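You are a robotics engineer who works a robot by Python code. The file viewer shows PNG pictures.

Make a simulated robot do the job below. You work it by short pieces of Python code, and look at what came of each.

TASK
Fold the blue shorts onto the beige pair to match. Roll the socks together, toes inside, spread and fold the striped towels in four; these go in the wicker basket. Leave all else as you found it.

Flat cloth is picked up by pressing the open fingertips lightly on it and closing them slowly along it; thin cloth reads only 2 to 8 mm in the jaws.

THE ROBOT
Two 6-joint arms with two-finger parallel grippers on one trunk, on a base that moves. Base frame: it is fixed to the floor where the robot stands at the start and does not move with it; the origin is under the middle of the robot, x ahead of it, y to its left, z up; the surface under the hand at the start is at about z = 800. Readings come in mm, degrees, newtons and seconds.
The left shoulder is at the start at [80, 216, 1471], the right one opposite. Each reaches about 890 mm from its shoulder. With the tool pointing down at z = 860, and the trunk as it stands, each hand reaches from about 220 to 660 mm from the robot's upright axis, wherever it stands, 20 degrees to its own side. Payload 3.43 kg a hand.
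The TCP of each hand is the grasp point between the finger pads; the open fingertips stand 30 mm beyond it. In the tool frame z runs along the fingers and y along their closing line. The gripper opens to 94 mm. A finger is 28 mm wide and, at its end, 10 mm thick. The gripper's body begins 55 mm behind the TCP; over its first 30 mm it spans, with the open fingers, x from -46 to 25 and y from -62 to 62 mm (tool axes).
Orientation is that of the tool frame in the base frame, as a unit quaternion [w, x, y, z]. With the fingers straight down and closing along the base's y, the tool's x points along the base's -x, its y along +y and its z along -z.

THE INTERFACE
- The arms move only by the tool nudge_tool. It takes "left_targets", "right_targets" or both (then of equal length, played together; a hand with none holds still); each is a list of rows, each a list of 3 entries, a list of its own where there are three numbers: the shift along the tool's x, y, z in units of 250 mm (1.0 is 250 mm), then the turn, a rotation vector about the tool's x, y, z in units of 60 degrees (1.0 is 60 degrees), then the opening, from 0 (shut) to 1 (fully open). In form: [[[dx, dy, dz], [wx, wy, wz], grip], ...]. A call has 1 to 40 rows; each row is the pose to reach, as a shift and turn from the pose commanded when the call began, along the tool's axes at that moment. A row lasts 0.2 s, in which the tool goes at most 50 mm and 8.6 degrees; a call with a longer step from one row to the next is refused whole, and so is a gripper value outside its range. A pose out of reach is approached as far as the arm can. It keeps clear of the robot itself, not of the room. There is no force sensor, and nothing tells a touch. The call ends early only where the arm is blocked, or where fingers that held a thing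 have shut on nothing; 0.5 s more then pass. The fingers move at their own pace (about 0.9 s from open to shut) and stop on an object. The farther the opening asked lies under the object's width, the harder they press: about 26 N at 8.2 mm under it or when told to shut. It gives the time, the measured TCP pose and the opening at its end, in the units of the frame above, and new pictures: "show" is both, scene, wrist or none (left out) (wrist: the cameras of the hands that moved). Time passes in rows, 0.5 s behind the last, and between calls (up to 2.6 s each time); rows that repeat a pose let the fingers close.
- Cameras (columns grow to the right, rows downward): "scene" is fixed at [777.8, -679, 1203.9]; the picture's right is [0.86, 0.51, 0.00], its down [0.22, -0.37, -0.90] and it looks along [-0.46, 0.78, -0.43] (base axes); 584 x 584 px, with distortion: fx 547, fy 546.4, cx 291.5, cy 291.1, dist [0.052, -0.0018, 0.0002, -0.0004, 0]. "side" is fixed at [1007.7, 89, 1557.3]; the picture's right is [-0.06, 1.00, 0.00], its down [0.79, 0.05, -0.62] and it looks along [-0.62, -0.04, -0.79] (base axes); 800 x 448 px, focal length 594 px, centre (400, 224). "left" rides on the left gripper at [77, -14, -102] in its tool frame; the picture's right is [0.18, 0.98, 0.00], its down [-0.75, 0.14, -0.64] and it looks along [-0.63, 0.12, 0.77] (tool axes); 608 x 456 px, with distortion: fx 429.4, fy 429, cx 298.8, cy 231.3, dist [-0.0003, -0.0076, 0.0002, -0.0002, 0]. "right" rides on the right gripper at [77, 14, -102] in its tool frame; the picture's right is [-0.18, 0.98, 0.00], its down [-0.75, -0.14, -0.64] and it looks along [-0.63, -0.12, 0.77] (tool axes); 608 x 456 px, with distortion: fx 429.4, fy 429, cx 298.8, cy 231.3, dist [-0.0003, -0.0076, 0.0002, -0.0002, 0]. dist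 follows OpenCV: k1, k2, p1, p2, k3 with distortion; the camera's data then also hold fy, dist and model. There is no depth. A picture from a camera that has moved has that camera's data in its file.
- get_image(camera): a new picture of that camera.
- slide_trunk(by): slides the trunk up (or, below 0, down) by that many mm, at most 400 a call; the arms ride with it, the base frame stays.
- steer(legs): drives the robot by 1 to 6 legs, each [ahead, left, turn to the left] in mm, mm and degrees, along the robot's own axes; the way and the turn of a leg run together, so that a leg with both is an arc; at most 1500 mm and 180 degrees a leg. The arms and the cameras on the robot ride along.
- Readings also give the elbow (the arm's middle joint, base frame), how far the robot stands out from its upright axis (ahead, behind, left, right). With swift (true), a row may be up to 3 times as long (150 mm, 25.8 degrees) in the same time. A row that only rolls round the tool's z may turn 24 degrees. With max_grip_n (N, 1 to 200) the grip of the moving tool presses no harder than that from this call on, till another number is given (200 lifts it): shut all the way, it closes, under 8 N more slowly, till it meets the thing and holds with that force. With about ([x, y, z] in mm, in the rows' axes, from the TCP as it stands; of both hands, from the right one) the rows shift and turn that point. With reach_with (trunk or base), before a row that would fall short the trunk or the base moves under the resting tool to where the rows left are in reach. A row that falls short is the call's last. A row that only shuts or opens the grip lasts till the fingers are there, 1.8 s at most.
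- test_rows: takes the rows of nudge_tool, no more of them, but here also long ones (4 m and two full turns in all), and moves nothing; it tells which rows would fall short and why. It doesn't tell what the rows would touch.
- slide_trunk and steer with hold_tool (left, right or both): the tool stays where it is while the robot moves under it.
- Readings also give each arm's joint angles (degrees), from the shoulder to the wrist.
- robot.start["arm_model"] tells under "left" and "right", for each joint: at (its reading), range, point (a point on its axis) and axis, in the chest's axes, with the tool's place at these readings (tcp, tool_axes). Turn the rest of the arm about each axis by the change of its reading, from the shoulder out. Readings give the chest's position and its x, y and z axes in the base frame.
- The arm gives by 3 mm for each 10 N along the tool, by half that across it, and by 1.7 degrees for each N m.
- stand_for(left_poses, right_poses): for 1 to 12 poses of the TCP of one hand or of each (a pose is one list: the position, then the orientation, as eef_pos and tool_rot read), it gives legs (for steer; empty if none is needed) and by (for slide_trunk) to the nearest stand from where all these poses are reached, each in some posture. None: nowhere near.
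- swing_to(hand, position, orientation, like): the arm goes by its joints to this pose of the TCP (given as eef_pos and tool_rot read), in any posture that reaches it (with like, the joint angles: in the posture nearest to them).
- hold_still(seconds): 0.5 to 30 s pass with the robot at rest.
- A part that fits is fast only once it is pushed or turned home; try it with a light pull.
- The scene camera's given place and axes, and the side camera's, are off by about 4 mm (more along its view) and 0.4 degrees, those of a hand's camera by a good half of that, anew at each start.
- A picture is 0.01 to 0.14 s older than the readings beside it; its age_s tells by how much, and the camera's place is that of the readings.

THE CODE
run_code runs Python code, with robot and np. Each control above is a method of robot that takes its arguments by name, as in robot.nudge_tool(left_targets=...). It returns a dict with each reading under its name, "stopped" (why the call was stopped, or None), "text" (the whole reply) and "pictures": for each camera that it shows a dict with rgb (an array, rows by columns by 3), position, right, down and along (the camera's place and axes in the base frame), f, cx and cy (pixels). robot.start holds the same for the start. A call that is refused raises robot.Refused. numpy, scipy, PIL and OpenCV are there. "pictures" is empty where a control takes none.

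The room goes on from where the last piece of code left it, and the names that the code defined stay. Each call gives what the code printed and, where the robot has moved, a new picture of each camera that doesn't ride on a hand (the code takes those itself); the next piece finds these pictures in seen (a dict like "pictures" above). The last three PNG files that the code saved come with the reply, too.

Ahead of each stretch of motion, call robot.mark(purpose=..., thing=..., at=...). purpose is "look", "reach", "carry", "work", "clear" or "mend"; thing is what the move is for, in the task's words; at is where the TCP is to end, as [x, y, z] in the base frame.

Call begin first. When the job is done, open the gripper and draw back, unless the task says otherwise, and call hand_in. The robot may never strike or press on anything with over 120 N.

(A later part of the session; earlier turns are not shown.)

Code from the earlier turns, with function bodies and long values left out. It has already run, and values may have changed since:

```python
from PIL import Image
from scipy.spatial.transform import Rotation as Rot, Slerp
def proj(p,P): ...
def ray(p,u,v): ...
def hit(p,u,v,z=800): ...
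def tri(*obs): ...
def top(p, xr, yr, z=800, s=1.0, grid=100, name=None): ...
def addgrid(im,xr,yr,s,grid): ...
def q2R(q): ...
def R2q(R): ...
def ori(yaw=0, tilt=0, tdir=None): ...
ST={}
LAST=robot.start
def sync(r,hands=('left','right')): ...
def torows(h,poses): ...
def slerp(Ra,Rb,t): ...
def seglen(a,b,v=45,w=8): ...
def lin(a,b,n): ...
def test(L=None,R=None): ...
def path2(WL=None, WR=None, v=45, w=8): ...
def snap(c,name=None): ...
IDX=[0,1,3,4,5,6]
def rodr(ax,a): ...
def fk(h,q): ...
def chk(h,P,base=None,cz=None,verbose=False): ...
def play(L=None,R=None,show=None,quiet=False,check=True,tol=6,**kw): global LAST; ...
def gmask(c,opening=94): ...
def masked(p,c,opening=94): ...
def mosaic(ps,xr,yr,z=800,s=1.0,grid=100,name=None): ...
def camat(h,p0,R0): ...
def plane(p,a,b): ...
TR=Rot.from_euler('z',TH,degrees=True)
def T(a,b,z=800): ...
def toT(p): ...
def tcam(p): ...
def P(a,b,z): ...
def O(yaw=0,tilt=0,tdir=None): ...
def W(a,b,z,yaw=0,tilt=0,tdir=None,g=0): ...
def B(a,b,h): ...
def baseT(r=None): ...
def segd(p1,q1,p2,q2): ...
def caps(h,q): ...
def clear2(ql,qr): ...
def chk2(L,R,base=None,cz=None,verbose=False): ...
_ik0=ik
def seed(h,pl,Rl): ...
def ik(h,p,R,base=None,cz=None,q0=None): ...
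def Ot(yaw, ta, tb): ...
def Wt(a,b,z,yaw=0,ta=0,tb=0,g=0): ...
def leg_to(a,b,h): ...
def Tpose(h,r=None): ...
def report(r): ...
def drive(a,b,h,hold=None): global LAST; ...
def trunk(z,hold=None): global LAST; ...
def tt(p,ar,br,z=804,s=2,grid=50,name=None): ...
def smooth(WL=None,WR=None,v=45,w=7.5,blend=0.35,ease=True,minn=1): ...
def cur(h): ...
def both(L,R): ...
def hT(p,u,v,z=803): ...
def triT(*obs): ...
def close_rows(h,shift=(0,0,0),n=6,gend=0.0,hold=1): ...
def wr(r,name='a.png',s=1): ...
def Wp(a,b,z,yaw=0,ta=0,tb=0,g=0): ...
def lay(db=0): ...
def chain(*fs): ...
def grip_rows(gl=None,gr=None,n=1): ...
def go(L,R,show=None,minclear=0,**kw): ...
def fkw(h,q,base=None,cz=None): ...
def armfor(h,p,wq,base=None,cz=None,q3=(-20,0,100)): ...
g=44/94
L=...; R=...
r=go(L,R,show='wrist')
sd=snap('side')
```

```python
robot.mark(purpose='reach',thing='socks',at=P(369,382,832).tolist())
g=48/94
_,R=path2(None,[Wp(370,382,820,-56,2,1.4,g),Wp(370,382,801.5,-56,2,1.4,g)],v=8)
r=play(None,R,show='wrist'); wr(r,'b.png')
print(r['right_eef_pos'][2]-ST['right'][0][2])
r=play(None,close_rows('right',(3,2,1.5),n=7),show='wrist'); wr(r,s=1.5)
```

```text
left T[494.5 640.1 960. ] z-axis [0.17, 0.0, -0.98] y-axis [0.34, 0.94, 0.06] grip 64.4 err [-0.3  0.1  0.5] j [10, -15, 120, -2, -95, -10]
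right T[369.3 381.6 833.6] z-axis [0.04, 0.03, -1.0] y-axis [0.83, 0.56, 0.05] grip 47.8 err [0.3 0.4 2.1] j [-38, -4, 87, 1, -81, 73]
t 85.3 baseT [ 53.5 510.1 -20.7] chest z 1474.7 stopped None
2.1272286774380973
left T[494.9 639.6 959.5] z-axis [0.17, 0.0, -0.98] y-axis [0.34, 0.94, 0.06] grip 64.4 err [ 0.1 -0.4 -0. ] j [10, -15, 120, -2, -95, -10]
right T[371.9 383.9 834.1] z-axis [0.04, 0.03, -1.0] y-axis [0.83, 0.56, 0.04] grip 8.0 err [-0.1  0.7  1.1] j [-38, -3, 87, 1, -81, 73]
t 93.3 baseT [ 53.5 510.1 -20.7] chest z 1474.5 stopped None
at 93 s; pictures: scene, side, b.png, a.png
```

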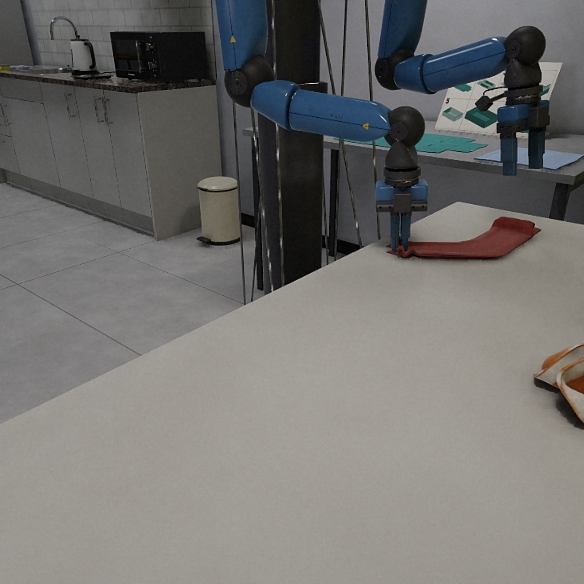

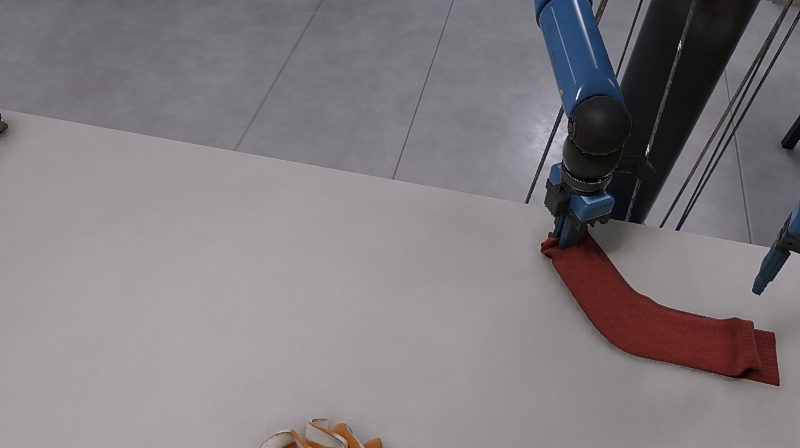

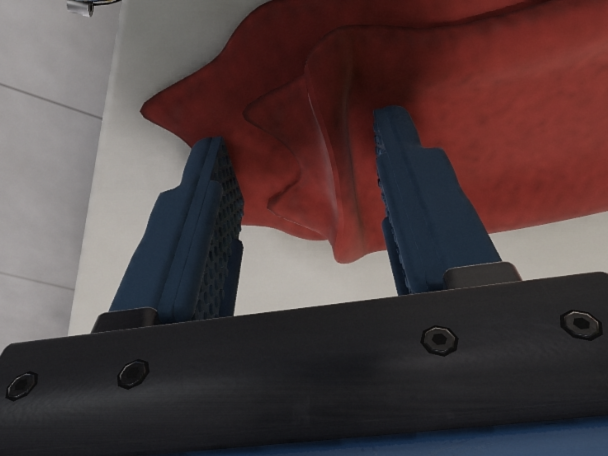

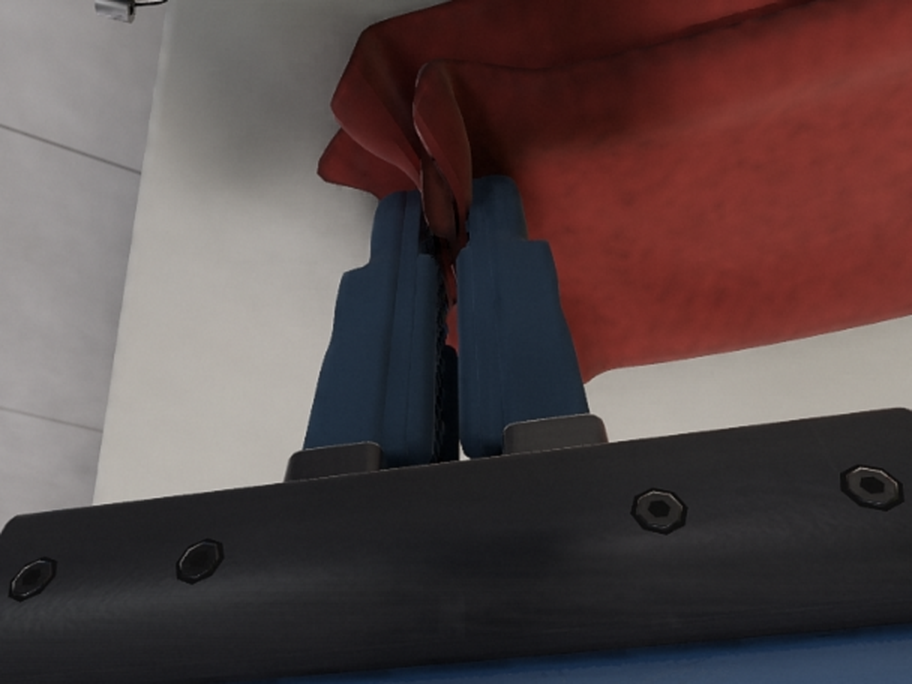

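```python
def q7(q): return [float(q[0]),float(q[1]),0.0,float(q[2]),float(q[3]),float(q[4]),float(q[5])]
def curq(h): return np.array(LAST[h+'_joint angles'])[IDX]
def Tdesc(p,R_):
    Rt=TR.inv()*R_; return toT(p),np.round(Rt.apply([1,0,0]),2).tolist(),np.round(Rt.apply([0,0,1]),2).tolist()
qc=armfor('left',P(575,385,1085),[160,10,169]); pc,Rc=fkw('left',qc); print(qc,Tdesc(pc,Rc))
u=Rc.apply([0,0,1]); d=Rc.apply([1,0,0])
zR=d*np.cos(np.radians(5))+u*np.sin(np.radians(5)); yR=np.cross(zR,-u); yR/=np.linalg.norm(yR); xR=np.cross(yR,zR)
RR=Rot.from_matrix(np.array([xR,yR,zR]).T); tipR=pc-20*d+13*u; pR=tipR-30*zR
print('right',Tdesc(pR,RR),ik('right',pR,RR)[:3], 'now',Tdesc(*ST['right'][:2]))
qR=ik('right',pR,RR)[0]; print(clear2(qc,qR))
qpre=_ik0('left',pc-90*u,Rc,None,None,qc); print('pre',qpre[:3])
q0=qpre[0].copy(); q0[0]=2; p0,R0=fkw('left',q0); print(q0,Tdesc(p0,R0),clear2(q0,curq('right')))
for t in np.linspace(0,1,6):
    qq=curq('left')*(1-t)+q0*t; print(toT(fkw('left',qq)[0]),np.round(clear2(qq,curq('right'))))
```

```text
[-19.6 -13.3 107.9 160.   10.  169. ] (array([ 575.,  385., 1085.]), [0.25, 0.45, -0.85], [0.8, -0.6, -0.08])
right (array([ 570.7,  356.1, 1126.7]), [-0.77, 0.64, 0.01], [0.32, 0.4, -0.86]) (array([ -19.9,   22.1,  102.5,   24.6, -103.2,   49.1]), np.float64(0.0009309541598047073), np.float64(11.825491387295273)) now (array([372. , 383.3, 833. ]), [-0.56, 0.83, 0.0], [0.03, 0.02, -1.0])
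(np.float64(-9.847720645634613), np.float64(67.26797396171435))
pre (array([-20.8, -27.8, 119.7, 147.8,   8. , 172. ]), np.float64(32.43844627623546), np.float64(0.0))
[  2.  -27.8 119.7 147.8   8.  172. ] (array([ 575.1,  574.5, 1092.7]), [0.1, 0.64, -0.76], [0.96, -0.25, -0.09]) (np.float64(136.2782911692076), np.float64(50.25858614729151))
[495.9 637.5 960.1] [159.  46.]
[514.1 523.  991.9] [97. 44.]
[ 525.2  461.3 1073.5] [96. 44.]
[ 546.3  473.6 1146.4] [101.  45.]
[ 572.1  529.9 1155.9] [150.  47.]
[ 575.1  574.5 1092.7] [136.  50.]
at 93 s; pictures: none, as the robot has not moved
```

```python
qpre=armfor('left',pc-95*u,[160,10,169]); q0=qpre.copy(); q0[0]=0; p0,R0=fkw('left',q0); print(qpre,Tdesc(p0,R0))
robot.mark(purpose='reach',thing='socks',at=pc.tolist())
r=robot.swing_to(hand='left',position=p0.tolist(),orientation=R2q(R0),like=q7(q0)); LAST=r; sync(r,['left']); report(r); print(r['text'][-400:])
```

```text
[-20.5 -28.6 121.3 160.   10.  169. ] (array([ 565.3,  560.5, 1093. ]), [0.06, 0.52, -0.85], [0.95, -0.29, -0.12])
left T[ 565.4  560.4 1092.6] z-axis [0.95, -0.29, -0.12] y-axis [0.31, 0.8, 0.51] grip 64.4 err [0. 0. 0.] j [0, -28, 121, 161, 10, 168]
right T[371.9 383.9 834.1] z-axis [0.04, 0.03, -1.0] y-axis [0.83, 0.56, 0.04] grip 8.0 err [-0.1  0.7  1.1] j [-38, -3, 87, 1, -81, 73]
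t 97.9 baseT [ 53.5 510.1 -20.7] chest z 1474.5 stopped None
12, 0.544, 0.838, 0.019]
right_grip_width: 8.0
right_joint angles: [-38.0, -3.4, 0.0, 87.1, 0.8, -81.2, 73.1]
right_elbow: [116.0, 269.0, 1111.0]
trunk travel left (down, up): [-806.0, 34.0]
robot x, y, heading: [143.0, 492.6, -30.9]
stands out: [490.0, 380.0, 360.0, 370.0]
chest position: [142.6, 493.4, 1474.5]
chest axes: [[0.8594, -0.5114, 0.0001], [0.5114, 0.8594, 0.0], [-0.0001, 0.0001, 1.0]]
at 98 s; pictures: scene, side
```

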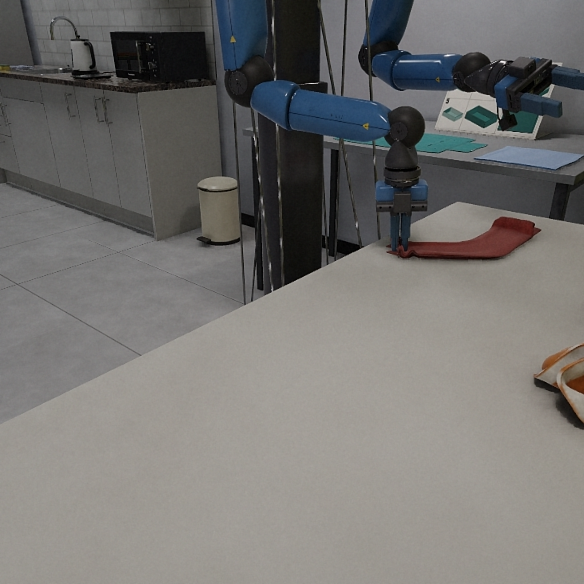

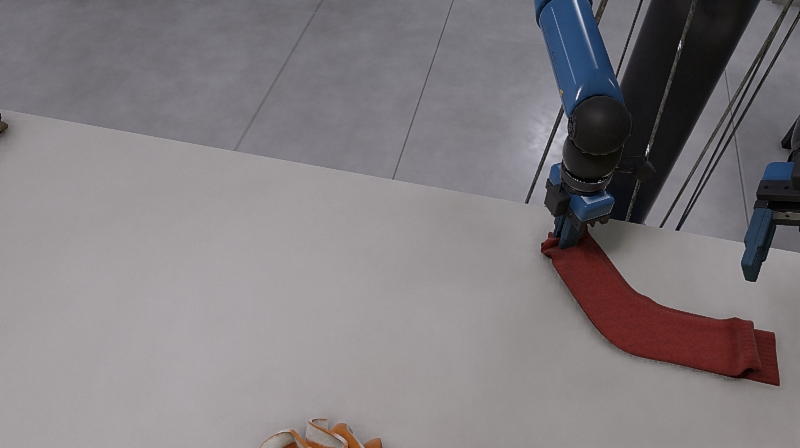

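```python
def jrows(h,qs,g,n):
    qs=np.array(qs,float); s=np.linspace(0,len(qs)-1,n+1)[1:]; out=[]
    for t in s:
        i=min(int(t),len(qs)-2); q=qs[i]+(qs[i+1]-qs[i])*(t-i); p,R_=fkw(h,q); out.append((p,R_,g))
    return out
_,R=smooth(None,[Wp(420,385,900,-53,6,6),Wp(520,365,1020,-47,13,17),(pR,RR,0)],v=32)
n=len(R)
L=[cur('left')]*(n-7)+jrows('left',[q0,qpre],0.68,7)
qs=[q0]*(n-7)+[q0+(qpre-q0)*t for t in np.arange(1,8)/7]
qr=None
for a_,b_ in zip(qs,R):
    qr=ik('right',b_[0],b_[1],q0=qr)[0]; print(np.round(clear2(a_,qr)),end=' ')
t=test(L,R)
if 'every row' in t['text']:
    robot.mark(purpose='work',thing='socks',at=pR.tolist())
    r=play(L,R,show='wrist',check=False); wr(r)
```

```text
[119.  53.] [115.  53.] [112.  53.] [98. 53.] [89. 53.] [86. 53.] [74. 57.] [67. 60.] [68. 63.] [75. 65.] [62. 67.] [52. 68.] [52. 70.] every row is in reach
left T[ 500.1  442.1 1092.4] z-axis [0.79, -0.61, -0.12] y-axis [0.57, 0.64, 0.52] grip 64.4 err [ 0.8  0.3 -0.5] j [-21, -28, 121, 160, 10, 169]
right T[ 570.7  356.1 1126.6] z-axis [0.32, 0.4, -0.86] y-axis [0.55, 0.66, 0.51] grip 7.6 err [-0.  -0.  -0.1] j [-20, 22, 103, 25, -103, 49]
t 100.9 baseT [ 53.5 510.1 -20.7] chest z 1474.5 stopped None
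at 101 s; pictures: scene, side, a.png
```

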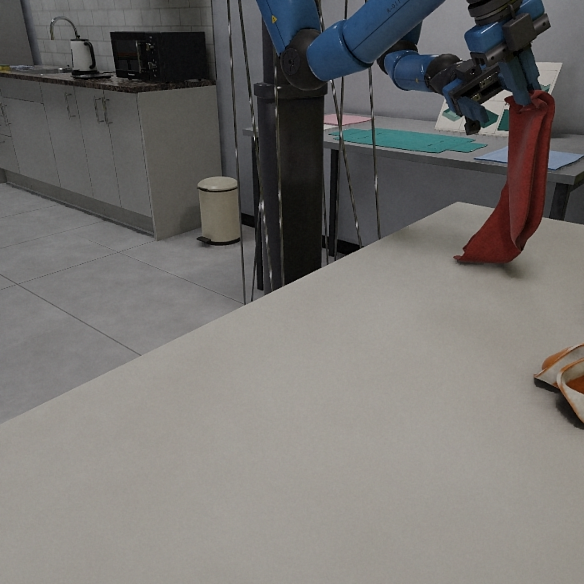

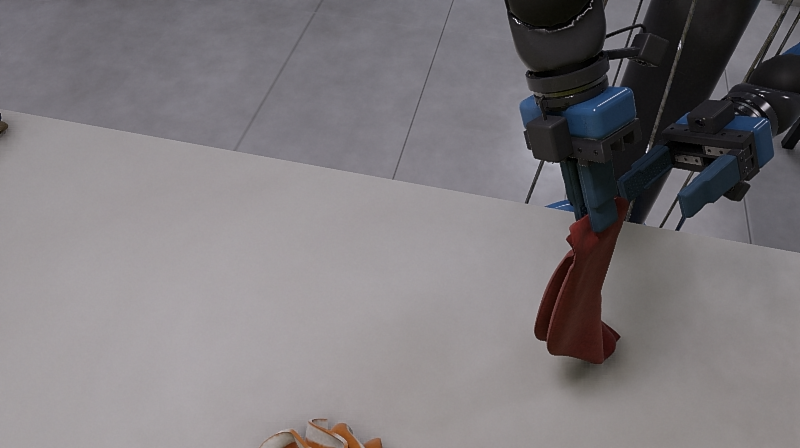

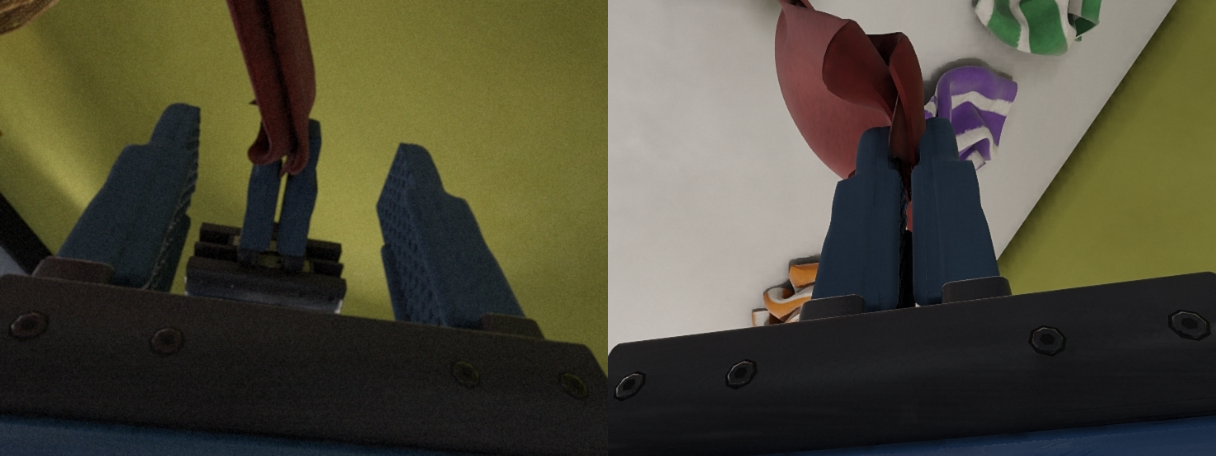

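```python
def crop(p,box,s=3):
    x0,y0,x1,y1=[int(v) for v in box]; im=Image.fromarray(p['rgb']).crop((x0,y0,x1,y1))
    return np.array(im.resize((int(im.width*s),int(im.height*s)),Image.LANCZOS))
def hcat(ims,name,gamma=0.75):
    H=max(i.shape[0] for i in ims); o=np.hstack([np.pad(i,((0,H-i.shape[0]),(0,4),(0,0))) for i in ims])
    Image.fromarray((255*(o/255.)**gamma).astype(np.uint8)).save(name)
hcat([crop(seen['scene'],(420,20,584,290),3.5),crop(seen['side'],(500,130,740,390),3.5)],'a.png')
hcat([crop(r['pictures']['left'],(180,0,420,260),3),crop(r['pictures']['right'],(130,0,370,260),3)],'b.png')
```

```text
at 101 s; pictures: a.png, b.png
```

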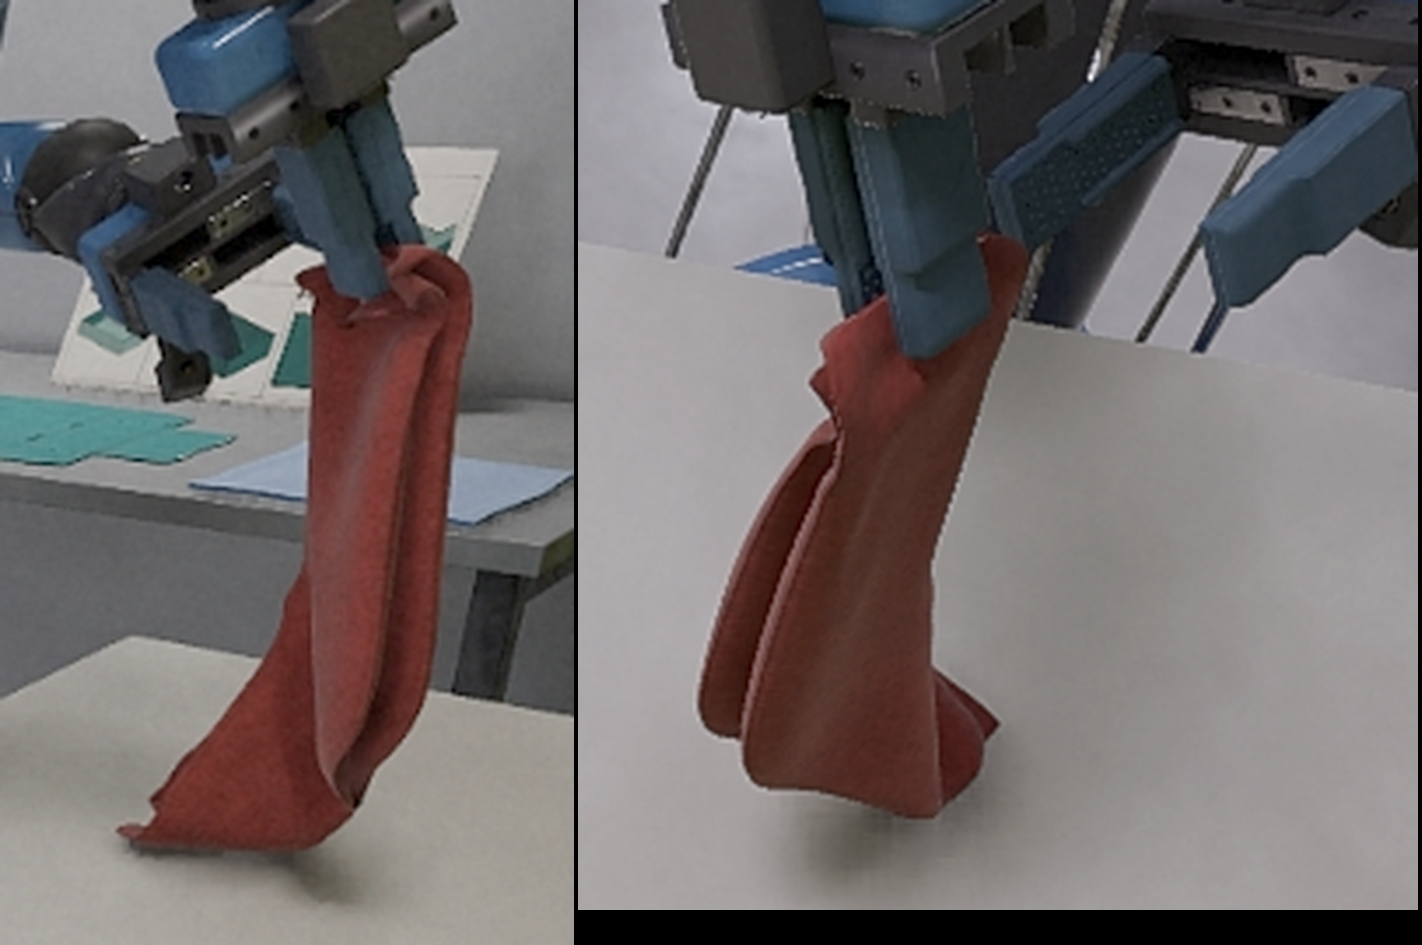

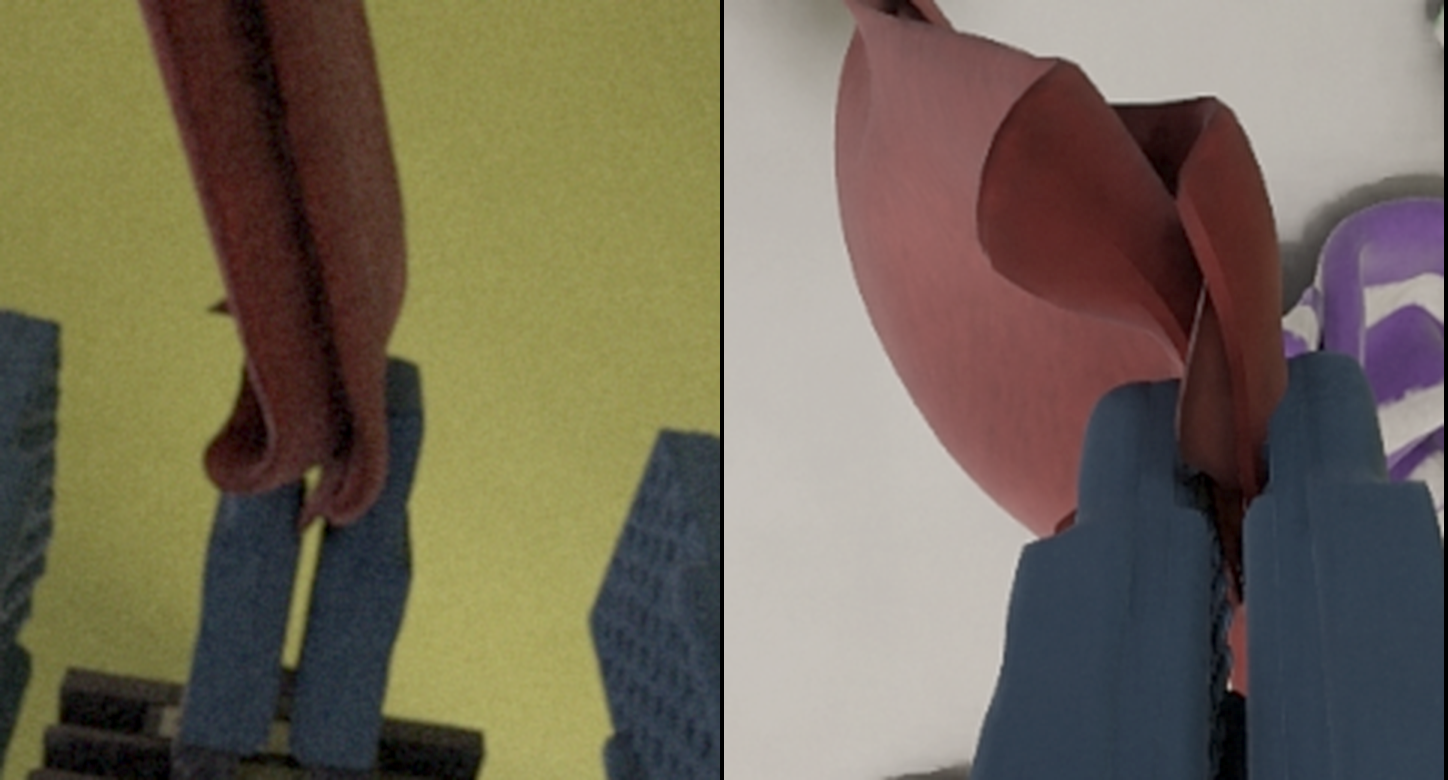

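```python
qcl=armfor('left',pc+2*u,[160,10,169])
L=jrows('left',[qpre,qcl],0.68,4)
Lc=L+[(L[-1][0],L[-1][1],0.0)]
t=test(Lc,None)
if 'every row' in t['text']:
    r=play(L,None,show='wrist',check=False)
    hcat([crop(snap('scene'),(420,20,584,200),3.5),crop(snap('side'),(500,130,740,330),3),r['pictures']['left']['rgb']],'a.png')
```

```text
every row is in reach
left T[ 576.2  384.5 1084.4] z-axis [0.8, -0.6, -0.08] y-axis [0.55, 0.66, 0.52] grip 64.4 err [-0.4  0.7 -0.4] j [-20, -13, 108, 158, 10, 171]
right T[ 571.   355.9 1126.6] z-axis [0.32, 0.4, -0.86] y-axis [0.55, 0.66, 0.51] grip 7.6 err [ 0.3 -0.1 -0.1] j [-20, 22, 103, 25, -103, 49]
t 104.2 baseT [ 53.5 510.1 -20.7] chest z 1474.5 stopped None
at 104 s; pictures: scene, side, a.png
```

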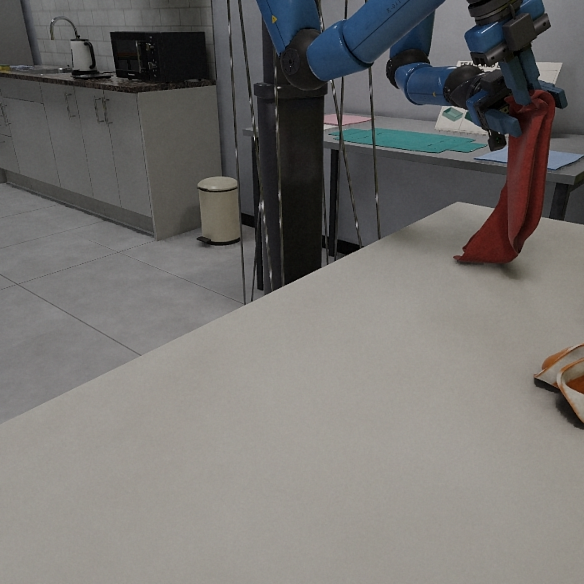

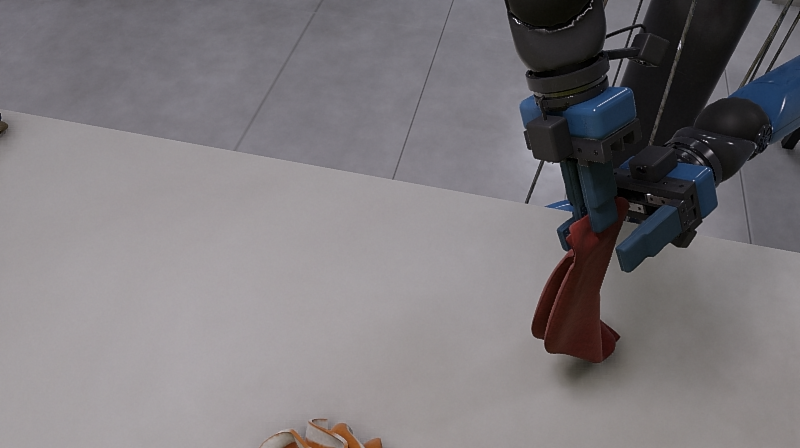

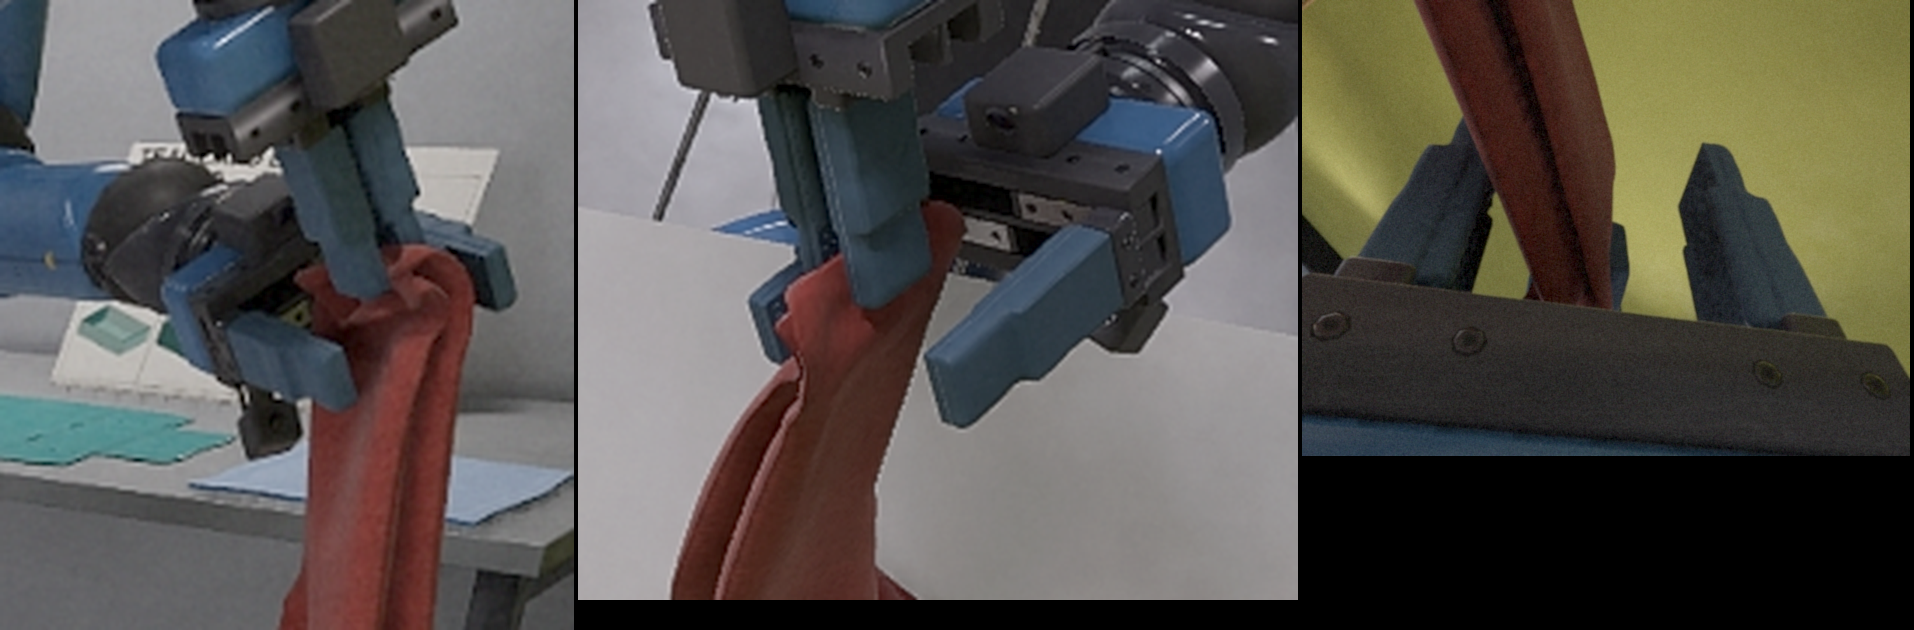

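```python
r=play([(ST['left'][0],ST['left'][1],0.0)],None,check=False)
print('left grip',r['left_grip_width'])
assert r['left_grip_width']>2.5
robot.mark(purpose='clear',thing='socks',at=P(490,200,1110).tolist())
p,R_,_=cur('right')
_,R=chain(lambda:grip_rows(None,0.35,1),lambda:smooth(None,[(p-R_.apply([0,0,45]),R_,0.4),(P(500,190,1110),Ot(-40,20,18),1)],v=40))
r=go(None,R,minclear=-99)
hcat([crop(snap('scene'),(420,20,584,290),3),crop(snap('side'),(500,130,740,390),3)],'a.png')
```

```text
left T[ 575.8  383.8 1084.8] z-axis [0.8, -0.6, -0.08] y-axis [0.55, 0.66, 0.52] grip 9.2 err [-0.8  0.  -0. ] j [-20, -13, 108, 158, 10, 171]
right T[ 570.8  356.1 1126.8] z-axis [0.32, 0.4, -0.86] y-axis [0.55, 0.66, 0.51] grip 7.6 err [0.1 0.  0.1] j [-20, 22, 103, 25, -103, 49]
t 110.4 baseT [ 53.5 510.1 -20.7] chest z 1474.5 stopped None
left grip 9.2
8 rows {'err': 0.1, 'marg': 3.2, 'arm': -10.0, 'trunk': 67.2, 'elbz': 1113.3} every row is in reach
left T[ 575.8  383.6 1084.7] z-axis [0.8, -0.6, -0.08] y-axis [0.55, 0.66, 0.52] grip 9.2 err [-0.8 -0.2 -0.1] j [-20, -13, 108, 158, 10, 171]
right T[ 499.9  189.4 1109.6] z-axis [0.34, 0.31, -0.89] y-axis [0.56, 0.7, 0.45] grip 94.0 err [-0.1 -0.6 -0.4] j [2, 15, 111, 26, -112, 31]
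t 113.1 baseT [ 53.5 510.1 -20.7] chest z 1474.5 stopped None
at 113 s; pictures: scene, side, a.png
```

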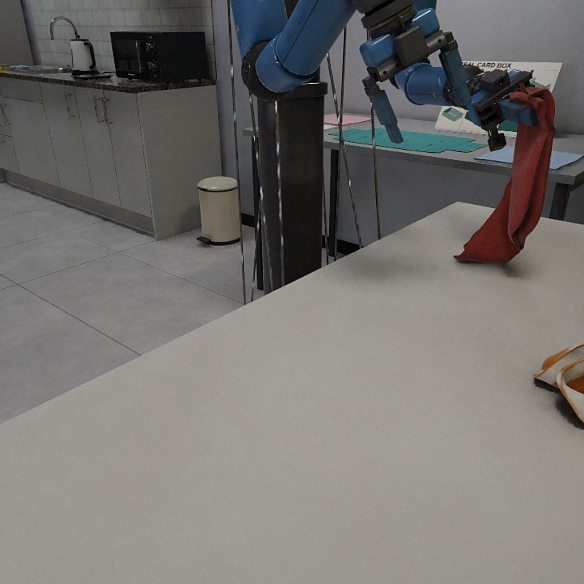

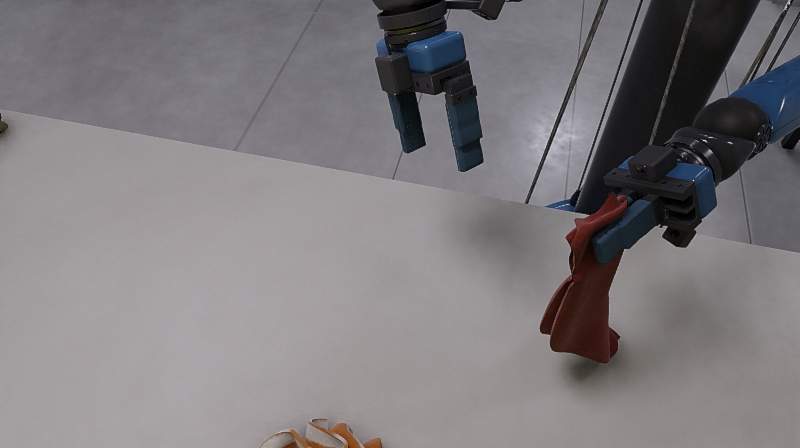

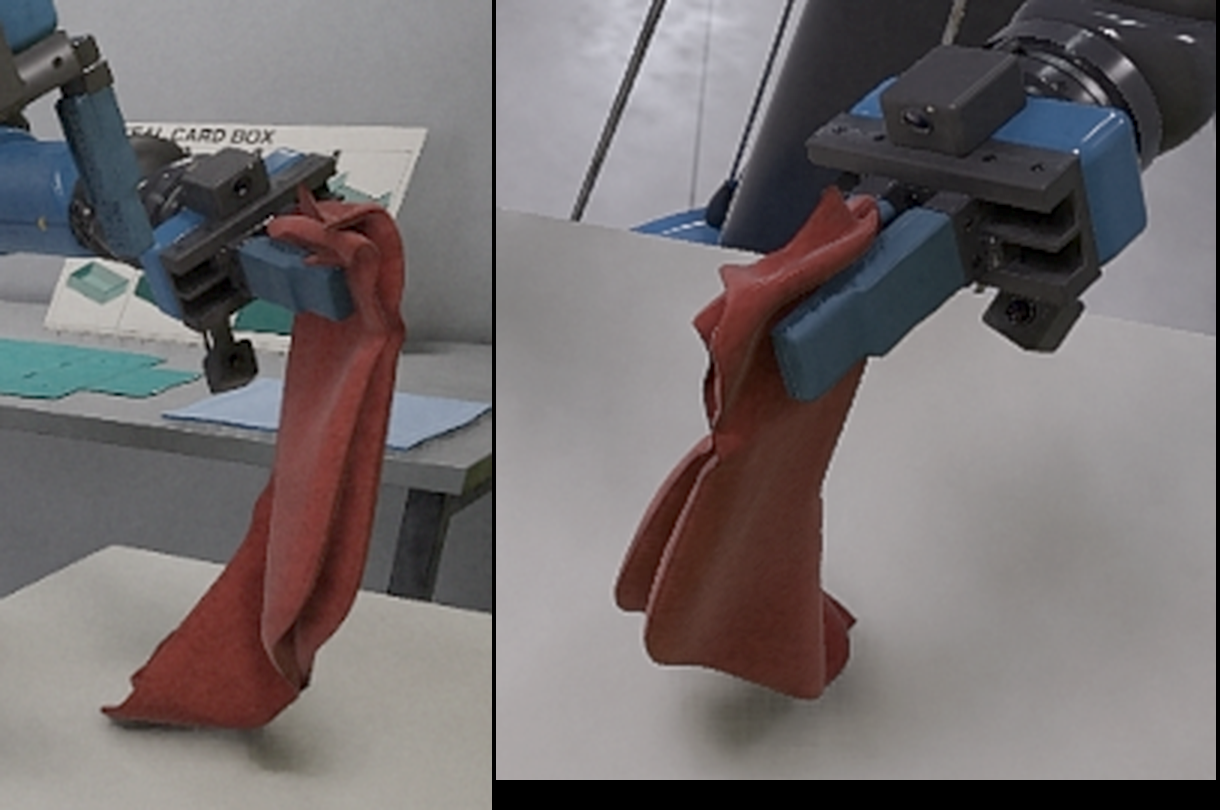

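```python
def wind(w0,w1,p0,p1,step=7.6,g=0.0):
    w0=np.array(w0,float);w1=np.array(w1,float)
    n=int(np.ceil((abs(w1[0]-w0[0]+w1[2]-w0[2])+0.6*abs(w1[1]-w0[1]))/step)); n=max(n,int(np.ceil(np.linalg.norm(p1-p0)/40)))
    q=curq('left'); out=[];qs=[]
    for t in np.arange(1,n+1)/n:
        q=armfor('left',p0+(p1-p0)*t,w0+(w1-w0)*t,q3=q[:3]); p,R_=fkw('left',q); out.append((p,R_,g)); qs.append(q)
    return out,qs
def look2(name='a.png',box1=(400,20,584,290),box2=(480,120,740,390)):
    hcat([crop(snap('scene'),box1,3),crop(snap('side'),box2,3)],name)
pw=ST['left'][0].copy()
L,qs=wind([160,10,169],[0,11,163],pw,pw)
print(len(L),min(clear2(q,curq('right'))[0] for q in qs))
t=test(L,None)
if 'every row' in t['text']:
    robot.mark(purpose='work',thing='socks',at=pw.tolist())
    r=play(L,None,check=False); look2()
```

```text
22 147.2996397547628
every row is in reach
left T[ 576.   384.3 1084.9] z-axis [0.77, -0.62, 0.13] y-axis [-0.57, -0.77, -0.29] grip 9.0 err [-0.6  0.5  0.1] j [-18, -12, 99, 2, 11, 161]
right T[ 500.   189.8 1109.7] z-axis [0.34, 0.31, -0.89] y-axis [0.56, 0.7, 0.45] grip 94.0 err [-0.  -0.2 -0.3] j [2, 15, 111, 26, -112, 31]
t 120.4 baseT [ 53.5 510.1 -20.7] chest z 1474.5 stopped None
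at 121 s; pictures: scene, side, a.png
```

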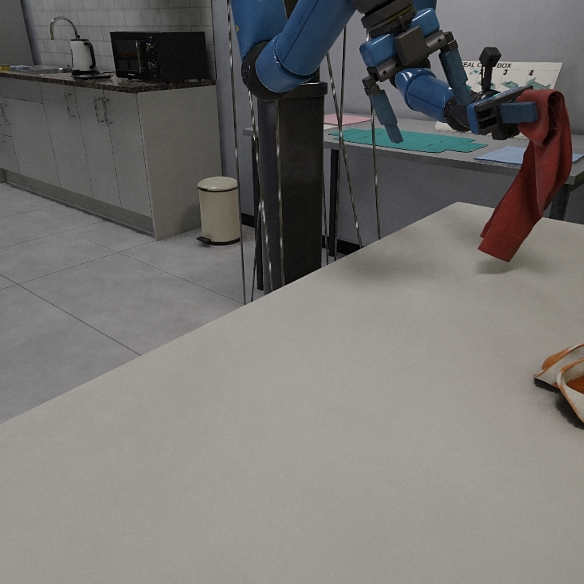

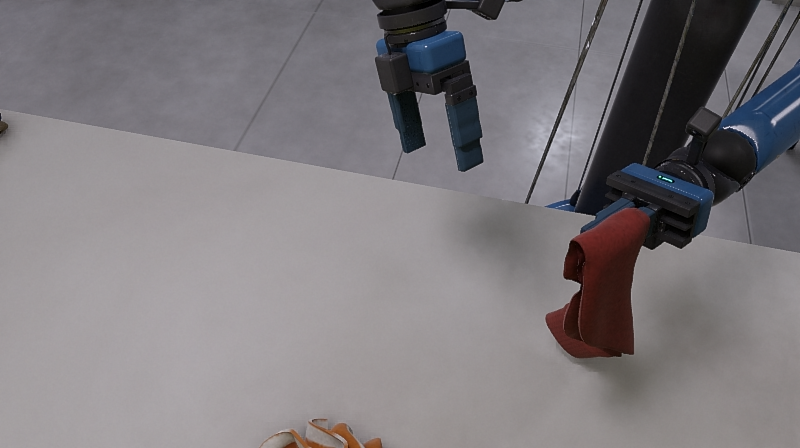

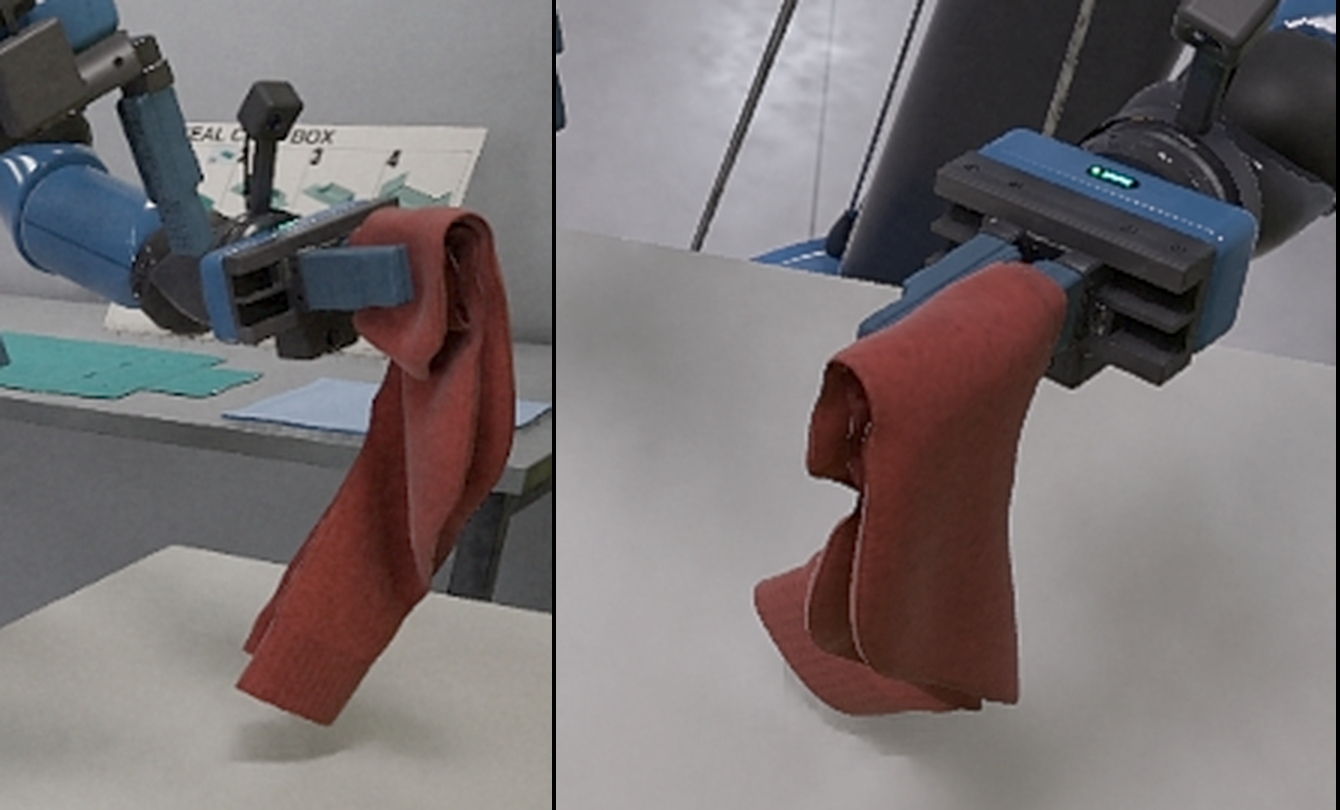

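```python
p1=pw+np.array([0,0,-20.])
L,qs=wind([0,11,163],[-110,13,160],pw,p1)
t=test(L,None)
if 'every row' in t['text']:
    r=play(L,None,check=False); look2()
```

```text
every row is in reach
left T[ 576.4  384.1 1064.8] z-axis [0.69, -0.72, -0.07] y-axis [0.43, 0.48, -0.76] grip 9.0 err [-0.2  0.3 -0. ] j [-13, -12, 103, -110, 13, 159]
right T[ 500.   189.9 1109.8] z-axis [0.34, 0.31, -0.89] y-axis [0.56, 0.7, 0.45] grip 94.0 err [-0.  -0.1 -0.2] j [2, 15, 111, 26, -112, 31]
t 126.2 baseT [ 53.5 510.1 -20.7] chest z 1474.5 stopped None
at 126 s; pictures: scene, side, a.png
```

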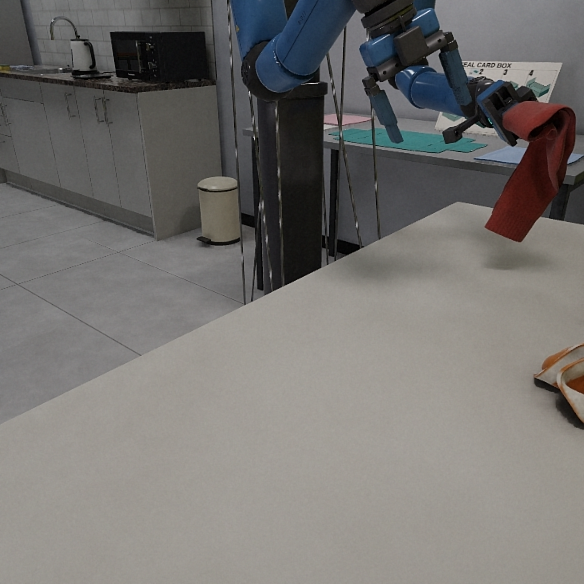

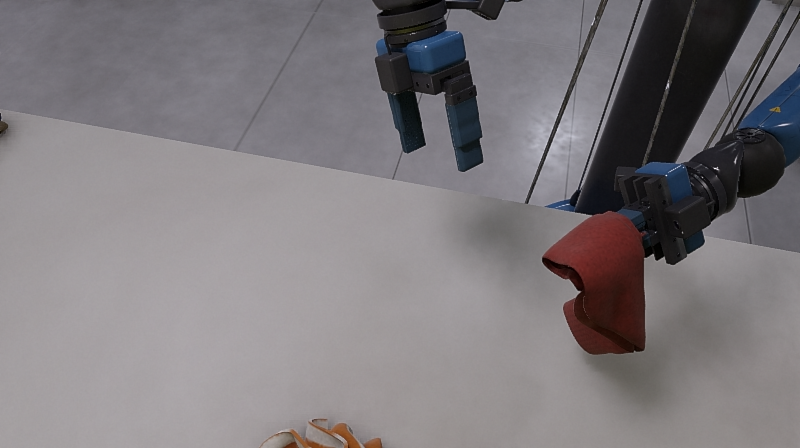

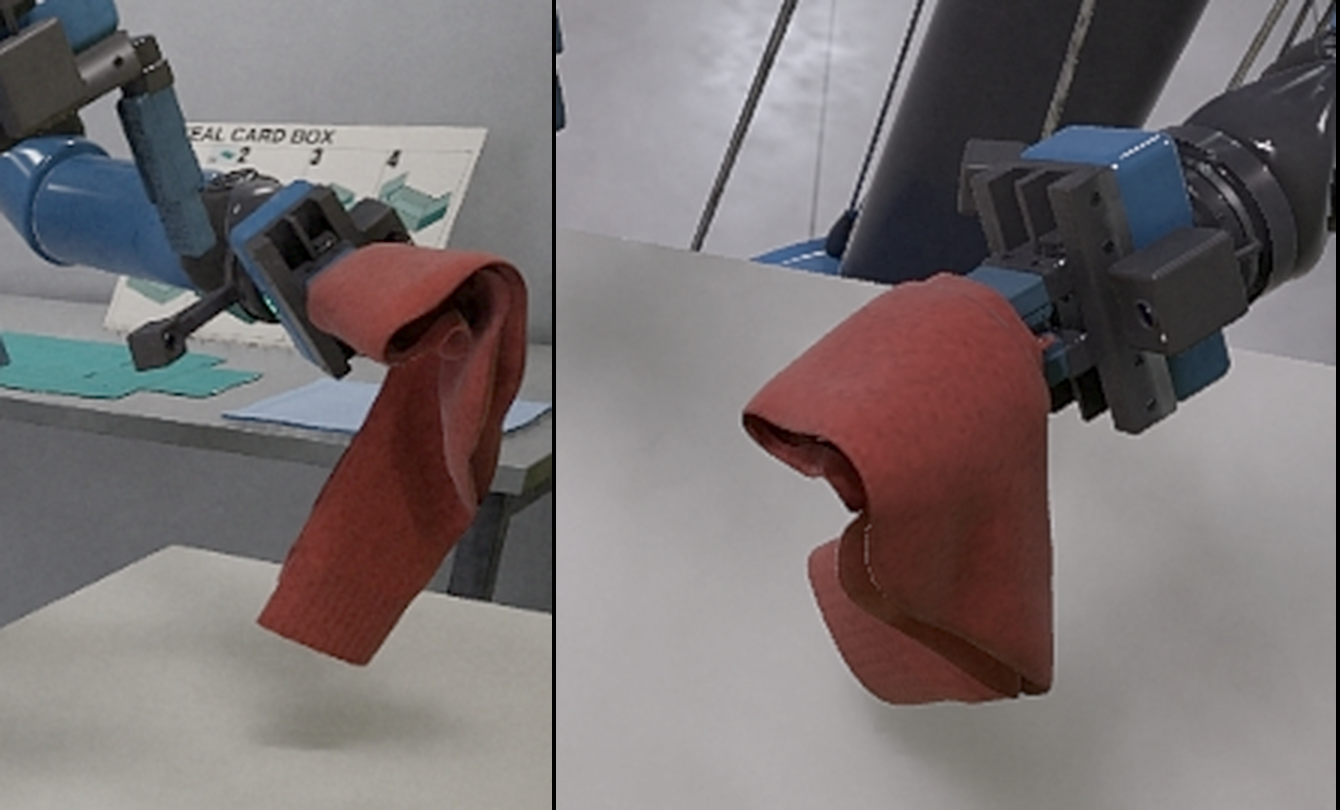

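```python
p2=p1+np.array([0,0,-10.])
L,qs=wind([-110,13,160],[-158,42,130],p1,p2,step=7.0)
print([Tdesc(*l[:2])[2] for l in L[::3]],qs[-1])
t=test(L,None)
if 'every row' in t['text']:
    r=play(L,None,check=False,show='wrist'); look2(); wr(r,'b.png')
```

```text
[[0.68, -0.73, -0.09], [0.65, -0.75, -0.15], [0.62, -0.75, -0.23], [0.6, -0.74, -0.32], [0.59, -0.7, -0.41]] [ -12.    -8.9  111.7 -158.    42.   130. ]
every row is in reach
left T[ 576.3  383.7 1054.7] z-axis [0.59, -0.67, -0.44] y-axis [0.8, 0.45, 0.4] grip 9.0 err [-0.3 -0.1 -0.1] j [-12, -9, 112, -159, 42, 131]
right T[ 500.1  189.9 1109.7] z-axis [0.34, 0.31, -0.89] y-axis [0.56, 0.7, 0.45] grip 94.0 err [ 0.1 -0.1 -0.3] j [2, 15, 111, 26, -112, 31]
t 132.4 baseT [ 53.5 510.1 -20.7] chest z 1474.5 stopped None
at 133 s; pictures: scene, side, a.png, b.png
```

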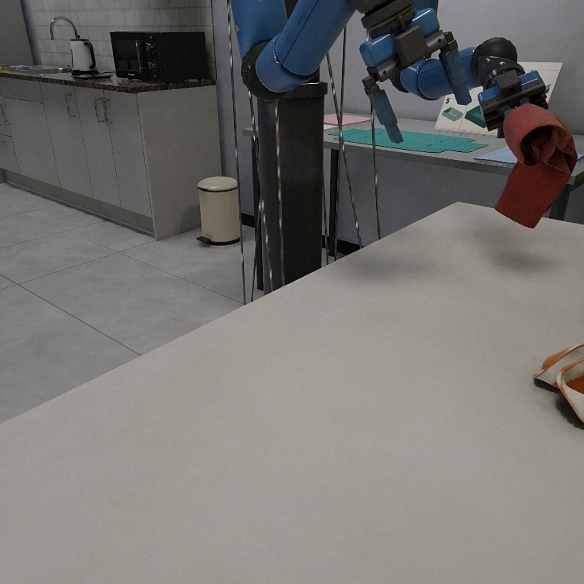

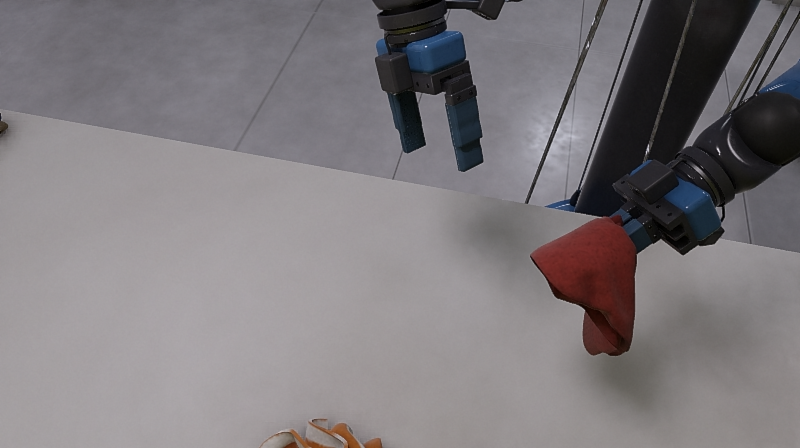

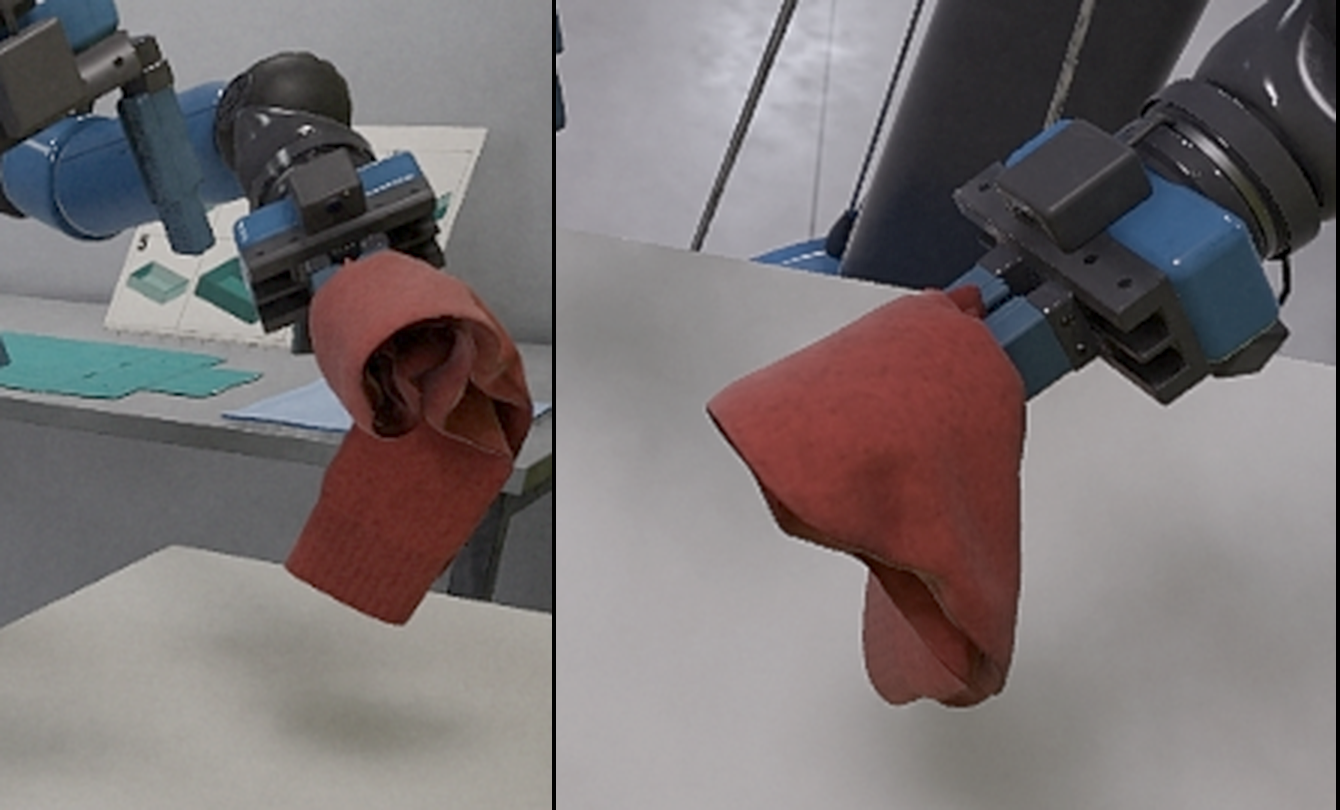

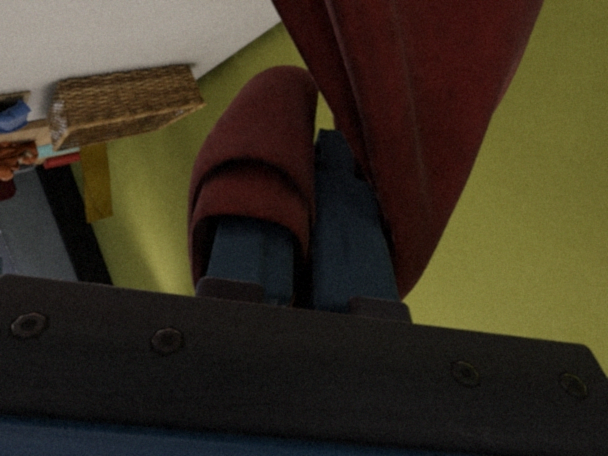

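```python
def roll(h,deg,step=12):
    p,R_,g=cur(h); n=int(np.ceil(abs(deg)/step))
    return [(p,R_*Rot.from_euler('z',deg*t,degrees=True),g) for t in np.arange(1,n+1)/n]
L=roll('left',110)
r=play(L,None,check=False,show='wrist'); look2(); wr(r,'b.png')
```

```text
left T[ 576.9  384.2 1054.4] z-axis [0.6, -0.67, -0.44] y-axis [-0.34, -0.71, 0.62] grip 9.2 err [ 0.3  0.4 -0.4] j [-12, -9, 112, -158, 42, 20]
right T[ 500.   189.9 1109.7] z-axis [0.34, 0.31, -0.89] y-axis [0.56, 0.7, 0.45] grip 94.0 err [-0.  -0.1 -0.3] j [2, 15, 111, 26, -112, 31]
t 137.8 baseT [ 53.5 510.1 -20.7] chest z 1474.5 stopped None
at 138 s; pictures: scene, side, a.png, b.png
```

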